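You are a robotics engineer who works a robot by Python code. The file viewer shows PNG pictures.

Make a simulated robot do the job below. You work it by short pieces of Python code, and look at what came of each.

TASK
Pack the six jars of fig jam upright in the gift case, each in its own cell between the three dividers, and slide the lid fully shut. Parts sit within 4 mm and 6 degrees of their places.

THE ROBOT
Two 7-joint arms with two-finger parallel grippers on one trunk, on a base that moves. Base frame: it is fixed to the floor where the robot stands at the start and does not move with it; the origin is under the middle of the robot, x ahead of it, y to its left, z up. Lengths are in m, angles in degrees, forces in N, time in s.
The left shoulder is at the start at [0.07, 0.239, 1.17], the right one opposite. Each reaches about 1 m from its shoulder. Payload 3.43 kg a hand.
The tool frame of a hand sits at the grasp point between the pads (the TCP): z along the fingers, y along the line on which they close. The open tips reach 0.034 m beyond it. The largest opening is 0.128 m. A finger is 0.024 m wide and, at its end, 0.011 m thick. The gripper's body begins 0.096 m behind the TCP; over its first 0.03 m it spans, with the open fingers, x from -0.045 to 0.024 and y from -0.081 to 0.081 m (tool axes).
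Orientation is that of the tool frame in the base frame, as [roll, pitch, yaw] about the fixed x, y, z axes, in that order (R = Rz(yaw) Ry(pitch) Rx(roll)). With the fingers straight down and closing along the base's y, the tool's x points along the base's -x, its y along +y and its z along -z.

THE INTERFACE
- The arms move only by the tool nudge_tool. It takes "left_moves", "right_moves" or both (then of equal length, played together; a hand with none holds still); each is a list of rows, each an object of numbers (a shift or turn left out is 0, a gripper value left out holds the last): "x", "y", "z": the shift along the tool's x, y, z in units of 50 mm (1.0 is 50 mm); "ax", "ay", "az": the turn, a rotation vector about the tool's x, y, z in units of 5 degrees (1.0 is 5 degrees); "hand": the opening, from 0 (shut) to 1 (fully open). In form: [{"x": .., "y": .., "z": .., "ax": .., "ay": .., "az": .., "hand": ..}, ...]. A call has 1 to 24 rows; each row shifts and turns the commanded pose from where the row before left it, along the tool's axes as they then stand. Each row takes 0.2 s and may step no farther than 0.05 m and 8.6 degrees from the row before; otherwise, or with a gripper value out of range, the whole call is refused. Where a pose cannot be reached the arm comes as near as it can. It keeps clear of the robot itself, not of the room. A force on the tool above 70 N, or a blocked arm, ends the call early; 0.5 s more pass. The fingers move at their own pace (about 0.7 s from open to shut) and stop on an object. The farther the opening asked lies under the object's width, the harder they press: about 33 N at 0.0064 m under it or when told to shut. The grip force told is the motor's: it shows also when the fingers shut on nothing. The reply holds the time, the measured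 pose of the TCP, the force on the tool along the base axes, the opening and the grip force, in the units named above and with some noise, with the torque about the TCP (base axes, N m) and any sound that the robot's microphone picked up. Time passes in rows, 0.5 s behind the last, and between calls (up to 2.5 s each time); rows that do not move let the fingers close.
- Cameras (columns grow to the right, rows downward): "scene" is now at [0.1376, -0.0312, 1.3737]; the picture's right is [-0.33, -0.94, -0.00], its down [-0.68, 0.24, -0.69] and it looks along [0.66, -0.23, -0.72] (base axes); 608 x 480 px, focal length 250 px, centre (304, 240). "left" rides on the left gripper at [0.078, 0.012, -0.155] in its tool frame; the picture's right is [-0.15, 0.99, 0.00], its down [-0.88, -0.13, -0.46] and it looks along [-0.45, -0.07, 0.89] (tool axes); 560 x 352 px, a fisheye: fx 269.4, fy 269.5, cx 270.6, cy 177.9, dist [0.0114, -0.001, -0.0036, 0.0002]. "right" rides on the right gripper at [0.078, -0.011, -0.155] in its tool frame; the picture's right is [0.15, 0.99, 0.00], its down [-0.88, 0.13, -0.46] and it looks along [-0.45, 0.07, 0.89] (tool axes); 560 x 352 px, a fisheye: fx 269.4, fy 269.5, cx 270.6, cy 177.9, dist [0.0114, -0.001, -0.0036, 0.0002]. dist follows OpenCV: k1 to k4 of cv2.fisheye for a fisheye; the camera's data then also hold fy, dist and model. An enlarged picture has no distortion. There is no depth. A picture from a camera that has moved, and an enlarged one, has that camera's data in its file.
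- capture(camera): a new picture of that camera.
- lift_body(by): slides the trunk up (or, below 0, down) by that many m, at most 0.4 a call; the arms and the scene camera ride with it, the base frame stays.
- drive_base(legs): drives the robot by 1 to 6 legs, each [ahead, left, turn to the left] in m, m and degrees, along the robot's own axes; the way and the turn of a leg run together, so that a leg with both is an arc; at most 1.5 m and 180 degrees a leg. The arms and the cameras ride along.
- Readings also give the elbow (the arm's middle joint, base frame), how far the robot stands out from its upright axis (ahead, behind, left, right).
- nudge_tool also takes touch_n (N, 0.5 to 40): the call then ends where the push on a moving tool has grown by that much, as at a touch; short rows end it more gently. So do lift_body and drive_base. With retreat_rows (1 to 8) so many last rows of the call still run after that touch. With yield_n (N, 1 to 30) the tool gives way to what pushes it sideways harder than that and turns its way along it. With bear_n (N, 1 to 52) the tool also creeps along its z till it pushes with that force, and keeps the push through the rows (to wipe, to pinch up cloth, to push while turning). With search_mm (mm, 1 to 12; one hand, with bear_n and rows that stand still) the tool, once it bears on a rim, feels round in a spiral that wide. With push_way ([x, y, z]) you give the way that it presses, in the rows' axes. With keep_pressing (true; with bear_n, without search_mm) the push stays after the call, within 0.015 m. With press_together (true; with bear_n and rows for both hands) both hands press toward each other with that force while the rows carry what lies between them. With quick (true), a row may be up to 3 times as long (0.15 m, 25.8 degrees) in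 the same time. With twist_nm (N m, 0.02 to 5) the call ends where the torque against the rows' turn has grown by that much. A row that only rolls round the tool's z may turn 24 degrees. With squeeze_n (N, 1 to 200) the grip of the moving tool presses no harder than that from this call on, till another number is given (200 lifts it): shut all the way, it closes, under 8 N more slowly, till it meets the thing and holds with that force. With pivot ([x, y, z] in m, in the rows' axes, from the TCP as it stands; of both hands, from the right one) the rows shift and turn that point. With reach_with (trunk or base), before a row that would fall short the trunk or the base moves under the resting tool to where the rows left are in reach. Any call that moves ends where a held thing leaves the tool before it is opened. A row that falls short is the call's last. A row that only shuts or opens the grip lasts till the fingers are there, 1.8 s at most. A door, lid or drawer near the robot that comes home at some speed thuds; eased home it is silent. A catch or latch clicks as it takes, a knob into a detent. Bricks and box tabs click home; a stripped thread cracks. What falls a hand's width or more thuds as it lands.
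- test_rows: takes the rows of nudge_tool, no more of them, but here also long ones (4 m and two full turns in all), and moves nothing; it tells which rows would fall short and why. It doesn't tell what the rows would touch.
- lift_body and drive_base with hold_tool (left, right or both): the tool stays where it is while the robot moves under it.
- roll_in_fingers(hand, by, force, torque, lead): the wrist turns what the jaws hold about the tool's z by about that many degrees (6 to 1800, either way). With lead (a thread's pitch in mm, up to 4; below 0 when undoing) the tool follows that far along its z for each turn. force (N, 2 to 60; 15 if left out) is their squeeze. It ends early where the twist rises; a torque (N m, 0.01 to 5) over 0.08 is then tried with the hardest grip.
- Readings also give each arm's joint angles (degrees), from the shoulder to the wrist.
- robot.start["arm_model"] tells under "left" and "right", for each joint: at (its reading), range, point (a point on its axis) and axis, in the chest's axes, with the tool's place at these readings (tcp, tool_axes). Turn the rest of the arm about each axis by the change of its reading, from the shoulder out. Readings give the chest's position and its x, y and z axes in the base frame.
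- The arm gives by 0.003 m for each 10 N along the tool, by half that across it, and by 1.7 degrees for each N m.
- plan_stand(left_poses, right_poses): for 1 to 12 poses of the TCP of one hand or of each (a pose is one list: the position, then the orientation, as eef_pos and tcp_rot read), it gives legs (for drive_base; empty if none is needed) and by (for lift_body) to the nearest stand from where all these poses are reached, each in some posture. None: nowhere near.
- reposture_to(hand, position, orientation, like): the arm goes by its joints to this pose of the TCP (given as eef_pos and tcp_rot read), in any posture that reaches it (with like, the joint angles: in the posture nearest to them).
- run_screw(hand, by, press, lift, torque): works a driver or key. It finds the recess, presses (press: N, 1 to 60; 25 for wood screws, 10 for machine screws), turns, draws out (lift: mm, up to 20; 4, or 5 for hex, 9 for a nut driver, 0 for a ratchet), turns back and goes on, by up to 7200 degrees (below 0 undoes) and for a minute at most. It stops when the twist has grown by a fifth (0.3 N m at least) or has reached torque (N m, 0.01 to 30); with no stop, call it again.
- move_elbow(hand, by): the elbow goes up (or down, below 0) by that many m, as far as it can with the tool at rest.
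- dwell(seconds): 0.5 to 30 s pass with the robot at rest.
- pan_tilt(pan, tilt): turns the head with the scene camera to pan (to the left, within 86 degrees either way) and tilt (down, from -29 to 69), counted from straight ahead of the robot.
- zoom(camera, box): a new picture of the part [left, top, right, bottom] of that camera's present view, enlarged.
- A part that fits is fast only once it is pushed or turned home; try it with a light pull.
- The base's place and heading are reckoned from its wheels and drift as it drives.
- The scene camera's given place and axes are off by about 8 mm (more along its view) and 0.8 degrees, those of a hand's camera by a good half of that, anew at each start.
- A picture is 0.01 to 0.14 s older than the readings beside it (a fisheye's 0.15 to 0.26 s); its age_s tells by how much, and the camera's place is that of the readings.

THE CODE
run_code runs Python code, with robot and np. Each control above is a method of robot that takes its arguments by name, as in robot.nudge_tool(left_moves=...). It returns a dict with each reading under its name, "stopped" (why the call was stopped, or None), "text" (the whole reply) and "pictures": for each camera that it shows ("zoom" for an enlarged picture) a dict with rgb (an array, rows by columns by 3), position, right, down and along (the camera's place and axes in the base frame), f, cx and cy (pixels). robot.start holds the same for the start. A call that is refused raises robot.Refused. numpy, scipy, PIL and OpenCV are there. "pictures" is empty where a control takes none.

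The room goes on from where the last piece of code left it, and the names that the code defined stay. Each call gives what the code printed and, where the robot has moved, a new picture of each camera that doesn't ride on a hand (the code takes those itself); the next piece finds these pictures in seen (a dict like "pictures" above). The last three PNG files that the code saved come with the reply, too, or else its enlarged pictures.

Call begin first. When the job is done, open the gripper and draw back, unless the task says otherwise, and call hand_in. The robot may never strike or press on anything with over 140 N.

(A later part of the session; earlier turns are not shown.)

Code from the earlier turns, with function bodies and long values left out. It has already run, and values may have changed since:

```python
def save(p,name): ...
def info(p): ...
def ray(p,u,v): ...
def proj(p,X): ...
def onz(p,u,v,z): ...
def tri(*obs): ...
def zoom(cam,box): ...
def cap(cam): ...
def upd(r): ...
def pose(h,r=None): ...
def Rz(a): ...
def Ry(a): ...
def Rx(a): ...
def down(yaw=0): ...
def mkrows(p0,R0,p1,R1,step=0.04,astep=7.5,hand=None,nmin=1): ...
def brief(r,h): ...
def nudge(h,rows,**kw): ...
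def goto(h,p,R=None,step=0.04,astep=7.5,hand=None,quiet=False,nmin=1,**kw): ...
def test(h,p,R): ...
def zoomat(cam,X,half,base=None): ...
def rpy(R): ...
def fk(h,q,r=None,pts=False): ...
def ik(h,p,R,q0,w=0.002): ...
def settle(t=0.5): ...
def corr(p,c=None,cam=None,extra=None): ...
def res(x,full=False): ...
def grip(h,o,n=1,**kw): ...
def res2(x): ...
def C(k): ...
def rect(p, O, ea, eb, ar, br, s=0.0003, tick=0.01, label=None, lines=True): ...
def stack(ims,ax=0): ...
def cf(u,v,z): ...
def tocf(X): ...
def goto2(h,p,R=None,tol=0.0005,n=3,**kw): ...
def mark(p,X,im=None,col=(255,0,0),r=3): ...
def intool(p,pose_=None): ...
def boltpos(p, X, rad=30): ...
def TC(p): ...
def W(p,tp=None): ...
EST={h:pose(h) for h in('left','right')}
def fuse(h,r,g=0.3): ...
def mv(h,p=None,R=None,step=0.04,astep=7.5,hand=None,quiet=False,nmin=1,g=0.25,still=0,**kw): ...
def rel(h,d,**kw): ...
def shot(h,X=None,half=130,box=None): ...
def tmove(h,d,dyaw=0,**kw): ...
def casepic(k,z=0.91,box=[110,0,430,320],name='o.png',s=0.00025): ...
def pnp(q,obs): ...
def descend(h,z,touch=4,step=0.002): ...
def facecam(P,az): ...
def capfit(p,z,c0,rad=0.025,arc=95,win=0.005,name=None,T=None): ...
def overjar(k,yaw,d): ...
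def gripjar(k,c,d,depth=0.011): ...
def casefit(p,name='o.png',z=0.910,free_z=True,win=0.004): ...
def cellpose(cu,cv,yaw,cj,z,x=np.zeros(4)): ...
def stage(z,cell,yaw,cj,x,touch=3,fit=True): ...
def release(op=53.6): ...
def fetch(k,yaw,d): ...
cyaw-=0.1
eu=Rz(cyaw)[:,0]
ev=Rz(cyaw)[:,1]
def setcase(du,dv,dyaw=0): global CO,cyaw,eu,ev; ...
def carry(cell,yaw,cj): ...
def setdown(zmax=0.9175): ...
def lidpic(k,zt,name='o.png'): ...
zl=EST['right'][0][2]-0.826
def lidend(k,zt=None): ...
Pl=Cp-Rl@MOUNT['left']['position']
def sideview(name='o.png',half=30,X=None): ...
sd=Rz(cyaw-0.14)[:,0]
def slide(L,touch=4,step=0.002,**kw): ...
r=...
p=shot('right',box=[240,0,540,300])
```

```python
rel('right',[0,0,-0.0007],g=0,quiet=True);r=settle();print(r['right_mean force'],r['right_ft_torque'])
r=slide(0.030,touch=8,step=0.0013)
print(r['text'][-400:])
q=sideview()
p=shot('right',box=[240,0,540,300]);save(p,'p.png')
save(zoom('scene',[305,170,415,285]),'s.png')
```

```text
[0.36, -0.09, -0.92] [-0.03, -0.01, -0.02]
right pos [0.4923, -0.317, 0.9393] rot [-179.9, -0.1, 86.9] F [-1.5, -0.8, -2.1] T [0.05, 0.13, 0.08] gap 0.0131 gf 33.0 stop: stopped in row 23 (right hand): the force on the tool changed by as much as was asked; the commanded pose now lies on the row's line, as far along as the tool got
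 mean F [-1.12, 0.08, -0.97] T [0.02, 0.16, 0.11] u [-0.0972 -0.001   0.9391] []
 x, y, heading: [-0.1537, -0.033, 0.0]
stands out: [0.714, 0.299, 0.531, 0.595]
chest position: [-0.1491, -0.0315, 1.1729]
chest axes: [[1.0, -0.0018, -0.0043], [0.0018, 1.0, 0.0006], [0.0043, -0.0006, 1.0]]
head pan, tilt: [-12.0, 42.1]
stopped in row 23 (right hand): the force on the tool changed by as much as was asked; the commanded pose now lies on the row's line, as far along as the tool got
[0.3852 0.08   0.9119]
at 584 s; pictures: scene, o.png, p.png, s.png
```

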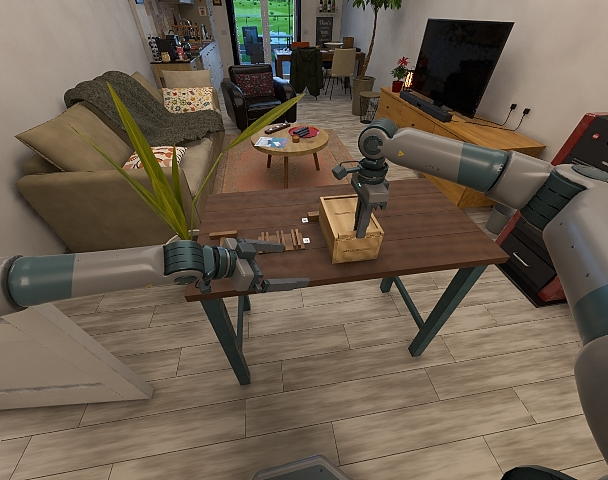

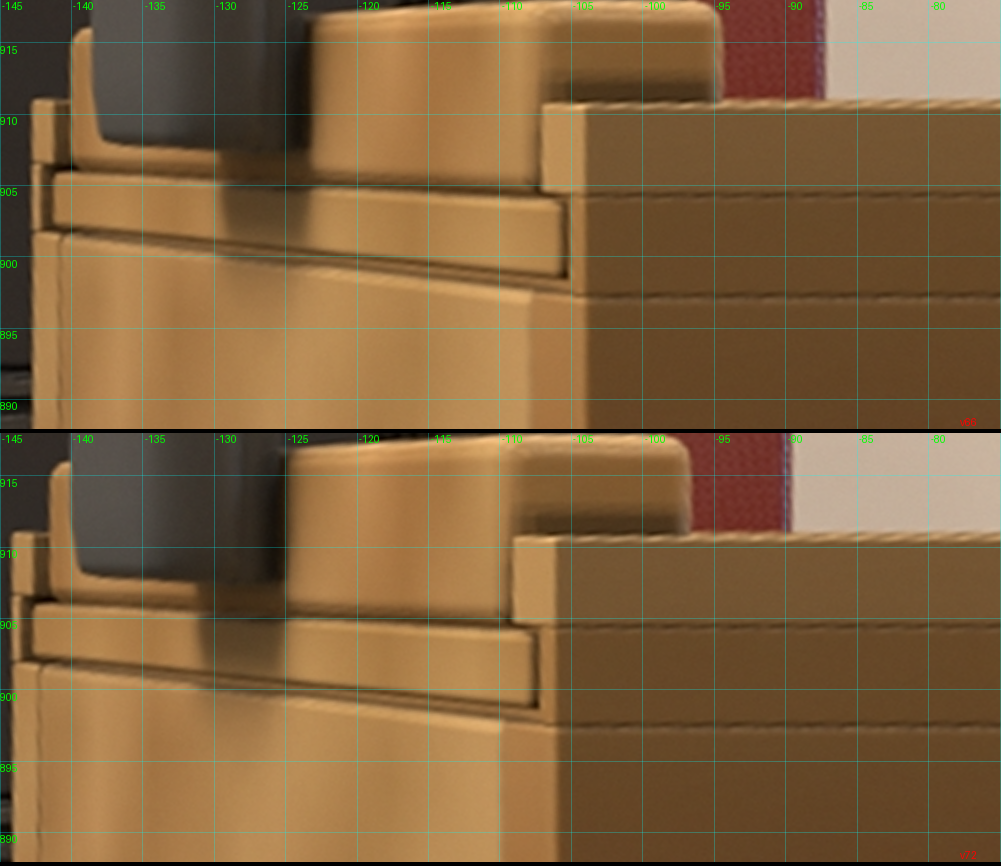

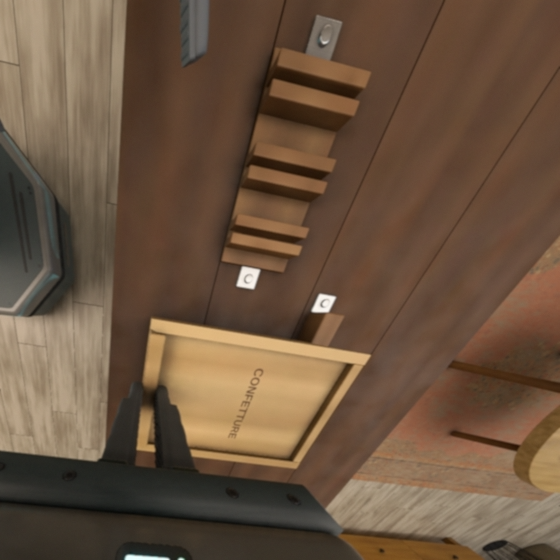

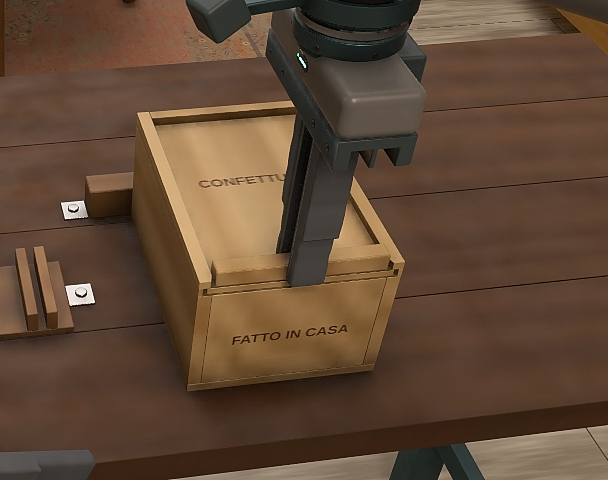

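```python
r=rel('right',sd*0.0005+[0,0,-0.0003],g=0,quiet=True);r=settle();print(r['right_mean force'])
r=grip('right',0.25,n=3)
r=rel('right',[0,0,0.07],step=0.01,touch_n=4)
q=sideview('o3.png')
r=mv('right',cf(0.06,-0.07,1.0),down(cyaw-90),hand=1,step=0.025);settle(0.8)
p=shot('right',box=[70,0,390,320]);x=casefit(p,name=None);save(p,'p.png')
q=shot('right',cf(0.095,0.0,0.905),half=85)
save(stack([rect(W(q),cf(0,0,0.9025),eu,ev,(0.06,0.12),(0.08,-0.08),s=0.0002),rect(W(p),cf(0,0,0.91),eu,ev,(-0.12,0.12),(0.08,-0.08),s=0.0003)],1),'o.png')
```

```text
[-3.57, -0.48, -0.43]
right pos [0.4948, -0.315, 0.939] rot [-180.0, -0.1, 86.9] F [-0.2, -1.3, 0.1] T [0.01, -0.01, -0.01] gap 0.0318 gf 0.1 stop: None
right pos [0.4939, -0.3156, 1.0084] rot [-179.9, 0.0, 86.9] F [-0.2, 1.0, 0.5] T [0.01, 0.0, -0.01] gap 0.0318 gf 0.0 stop: None
[0.3852 0.08   0.9119]
right pos [0.6472, -0.3944, 1.0005] rot [-179.9, -0.3, 86.8] F [-0.2, 0.2, 0.4] T [-0.01, -0.02, -0.01] gap 0.1277 gf 0.0 stop: None
case du,dv -1.5 -1.7 mm, dyaw -0.02, dz 0.1; inliers 158/158 (u-edges 48)
at 592 s; pictures: scene, o3.png, p.png, o.png
```

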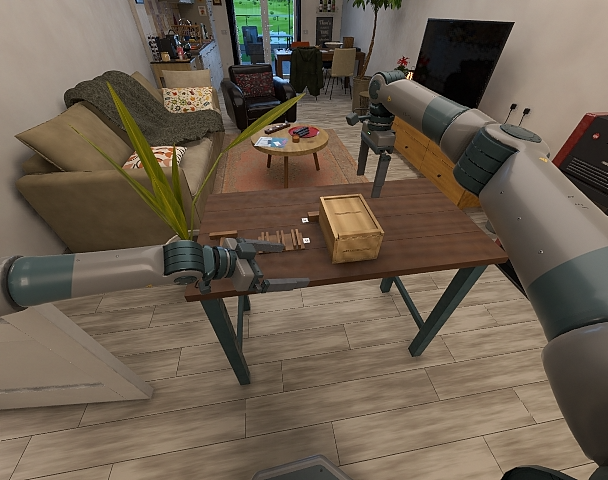

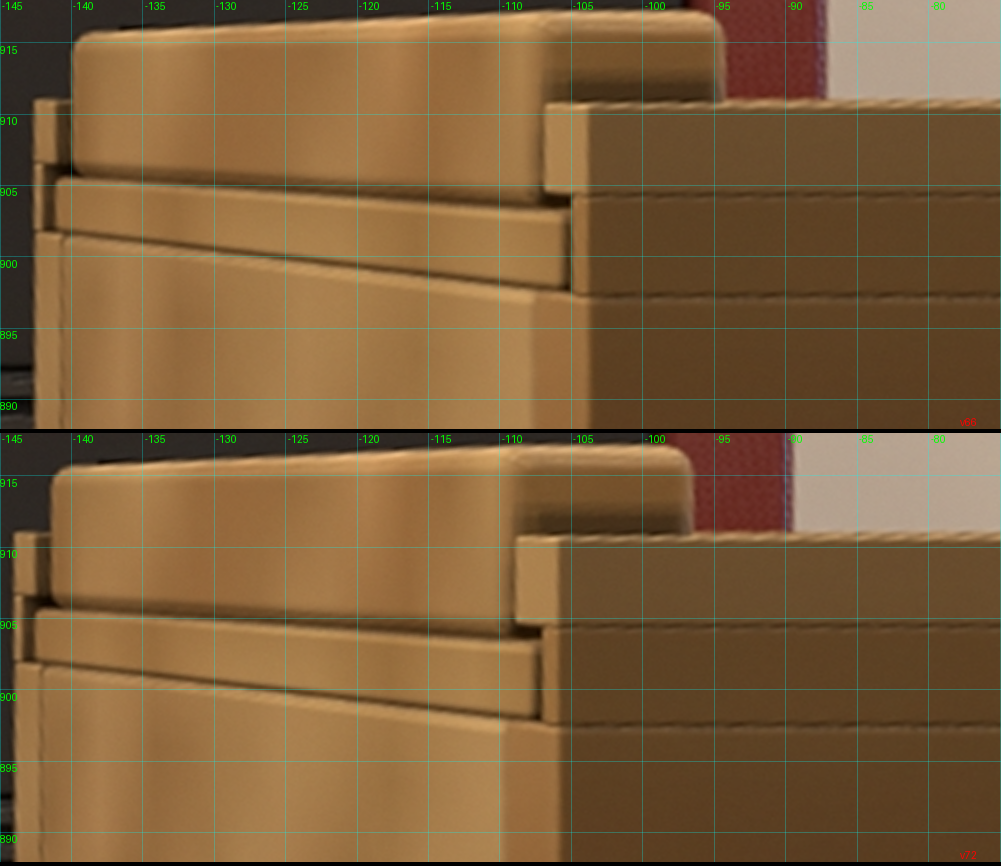

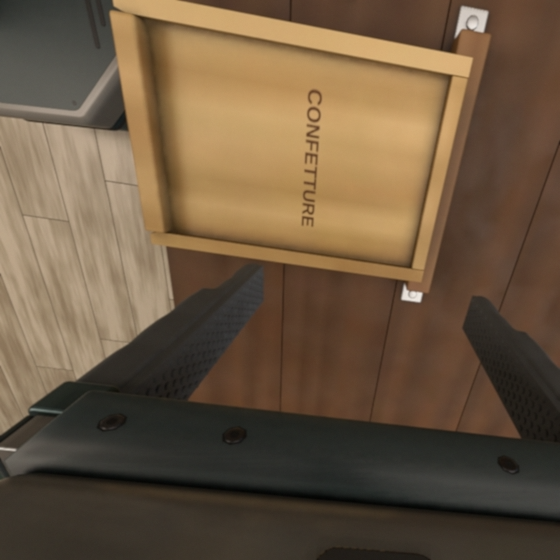

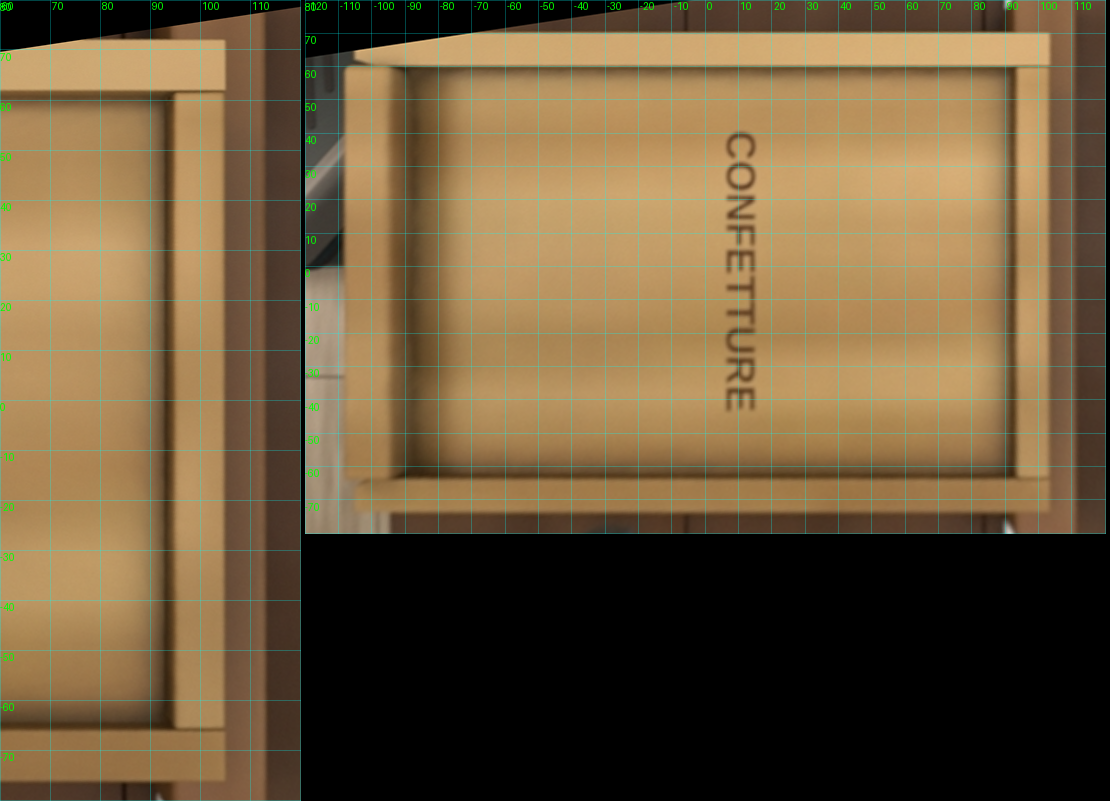

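```python
r=mv('left',Pl+[-0.05,0.12,0.13],step=0.025)
r=mv('left',[0.33,0.25,1.12],down(-30),step=0.03)
r=mv('right',cf(0.06,-0.07,1.10),step=0.025)
r=mv('right',[0.38,-0.52,1.12],step=0.03);settle(1.0)
save(zoom('scene',[180,150,440,320]),'s.png')
save(zoom('scene',[305,180,405,275]),'s2.png')
```

```text
left pos [0.3759, 0.0302, 1.033] rot [-179.7, 60.7, 107.7] F [0.3, 0.4, -0.4] T [0.02, -0.01, 0.0] gap 0.1279 gf 0.1 stop: None
left pos [0.3302, 0.2487, 1.12] rot [179.8, -0.1, 150.1] F [0.5, 0.2, 0.0] T [-0.01, 0.0, 0.0] gap 0.1279 gf 0.2 stop: None
right pos [0.6459, -0.3938, 1.1005] rot [179.9, -0.2, 86.9] F [-0.7, -0.5, -0.7] T [0.01, -0.02, 0.03] gap 0.1277 gf 0.1 stop: None
right pos [0.3777, -0.5207, 1.1201] rot [179.7, 0.0, 86.9] F [0.2, 0.0, -0.1] T [0.02, 0.01, -0.01] gap 0.1277 gf 0.1 stop: None
at 604 s; pictures: scene, s.png, s2.png
```

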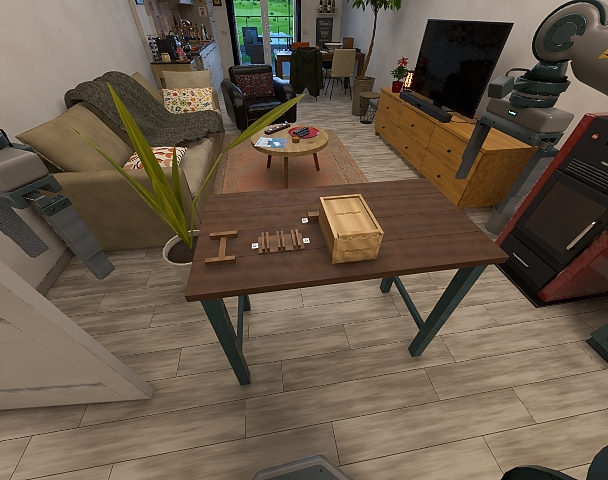

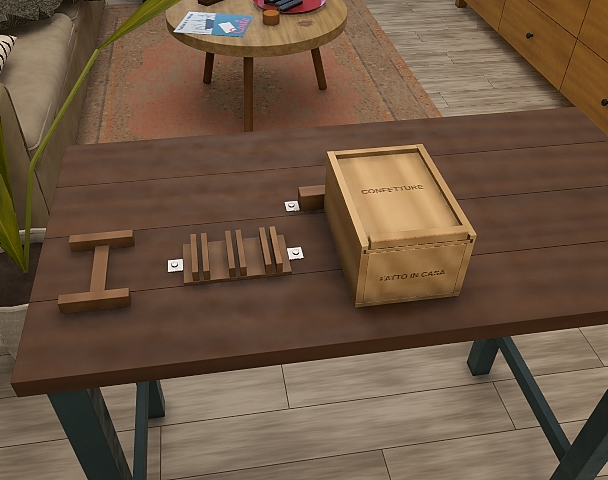

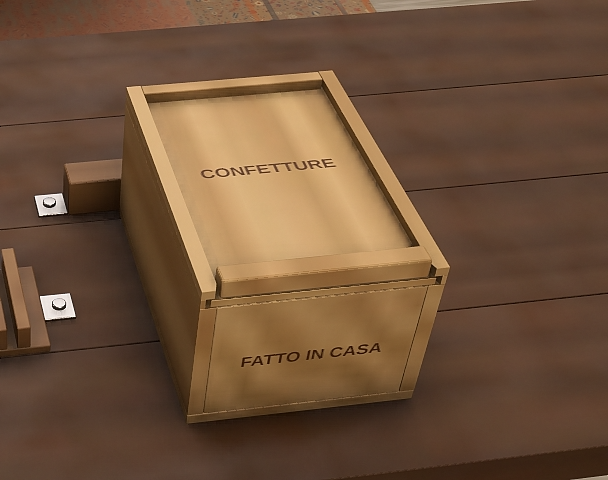

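Request:
hand_in()

```text
Handed in.
```

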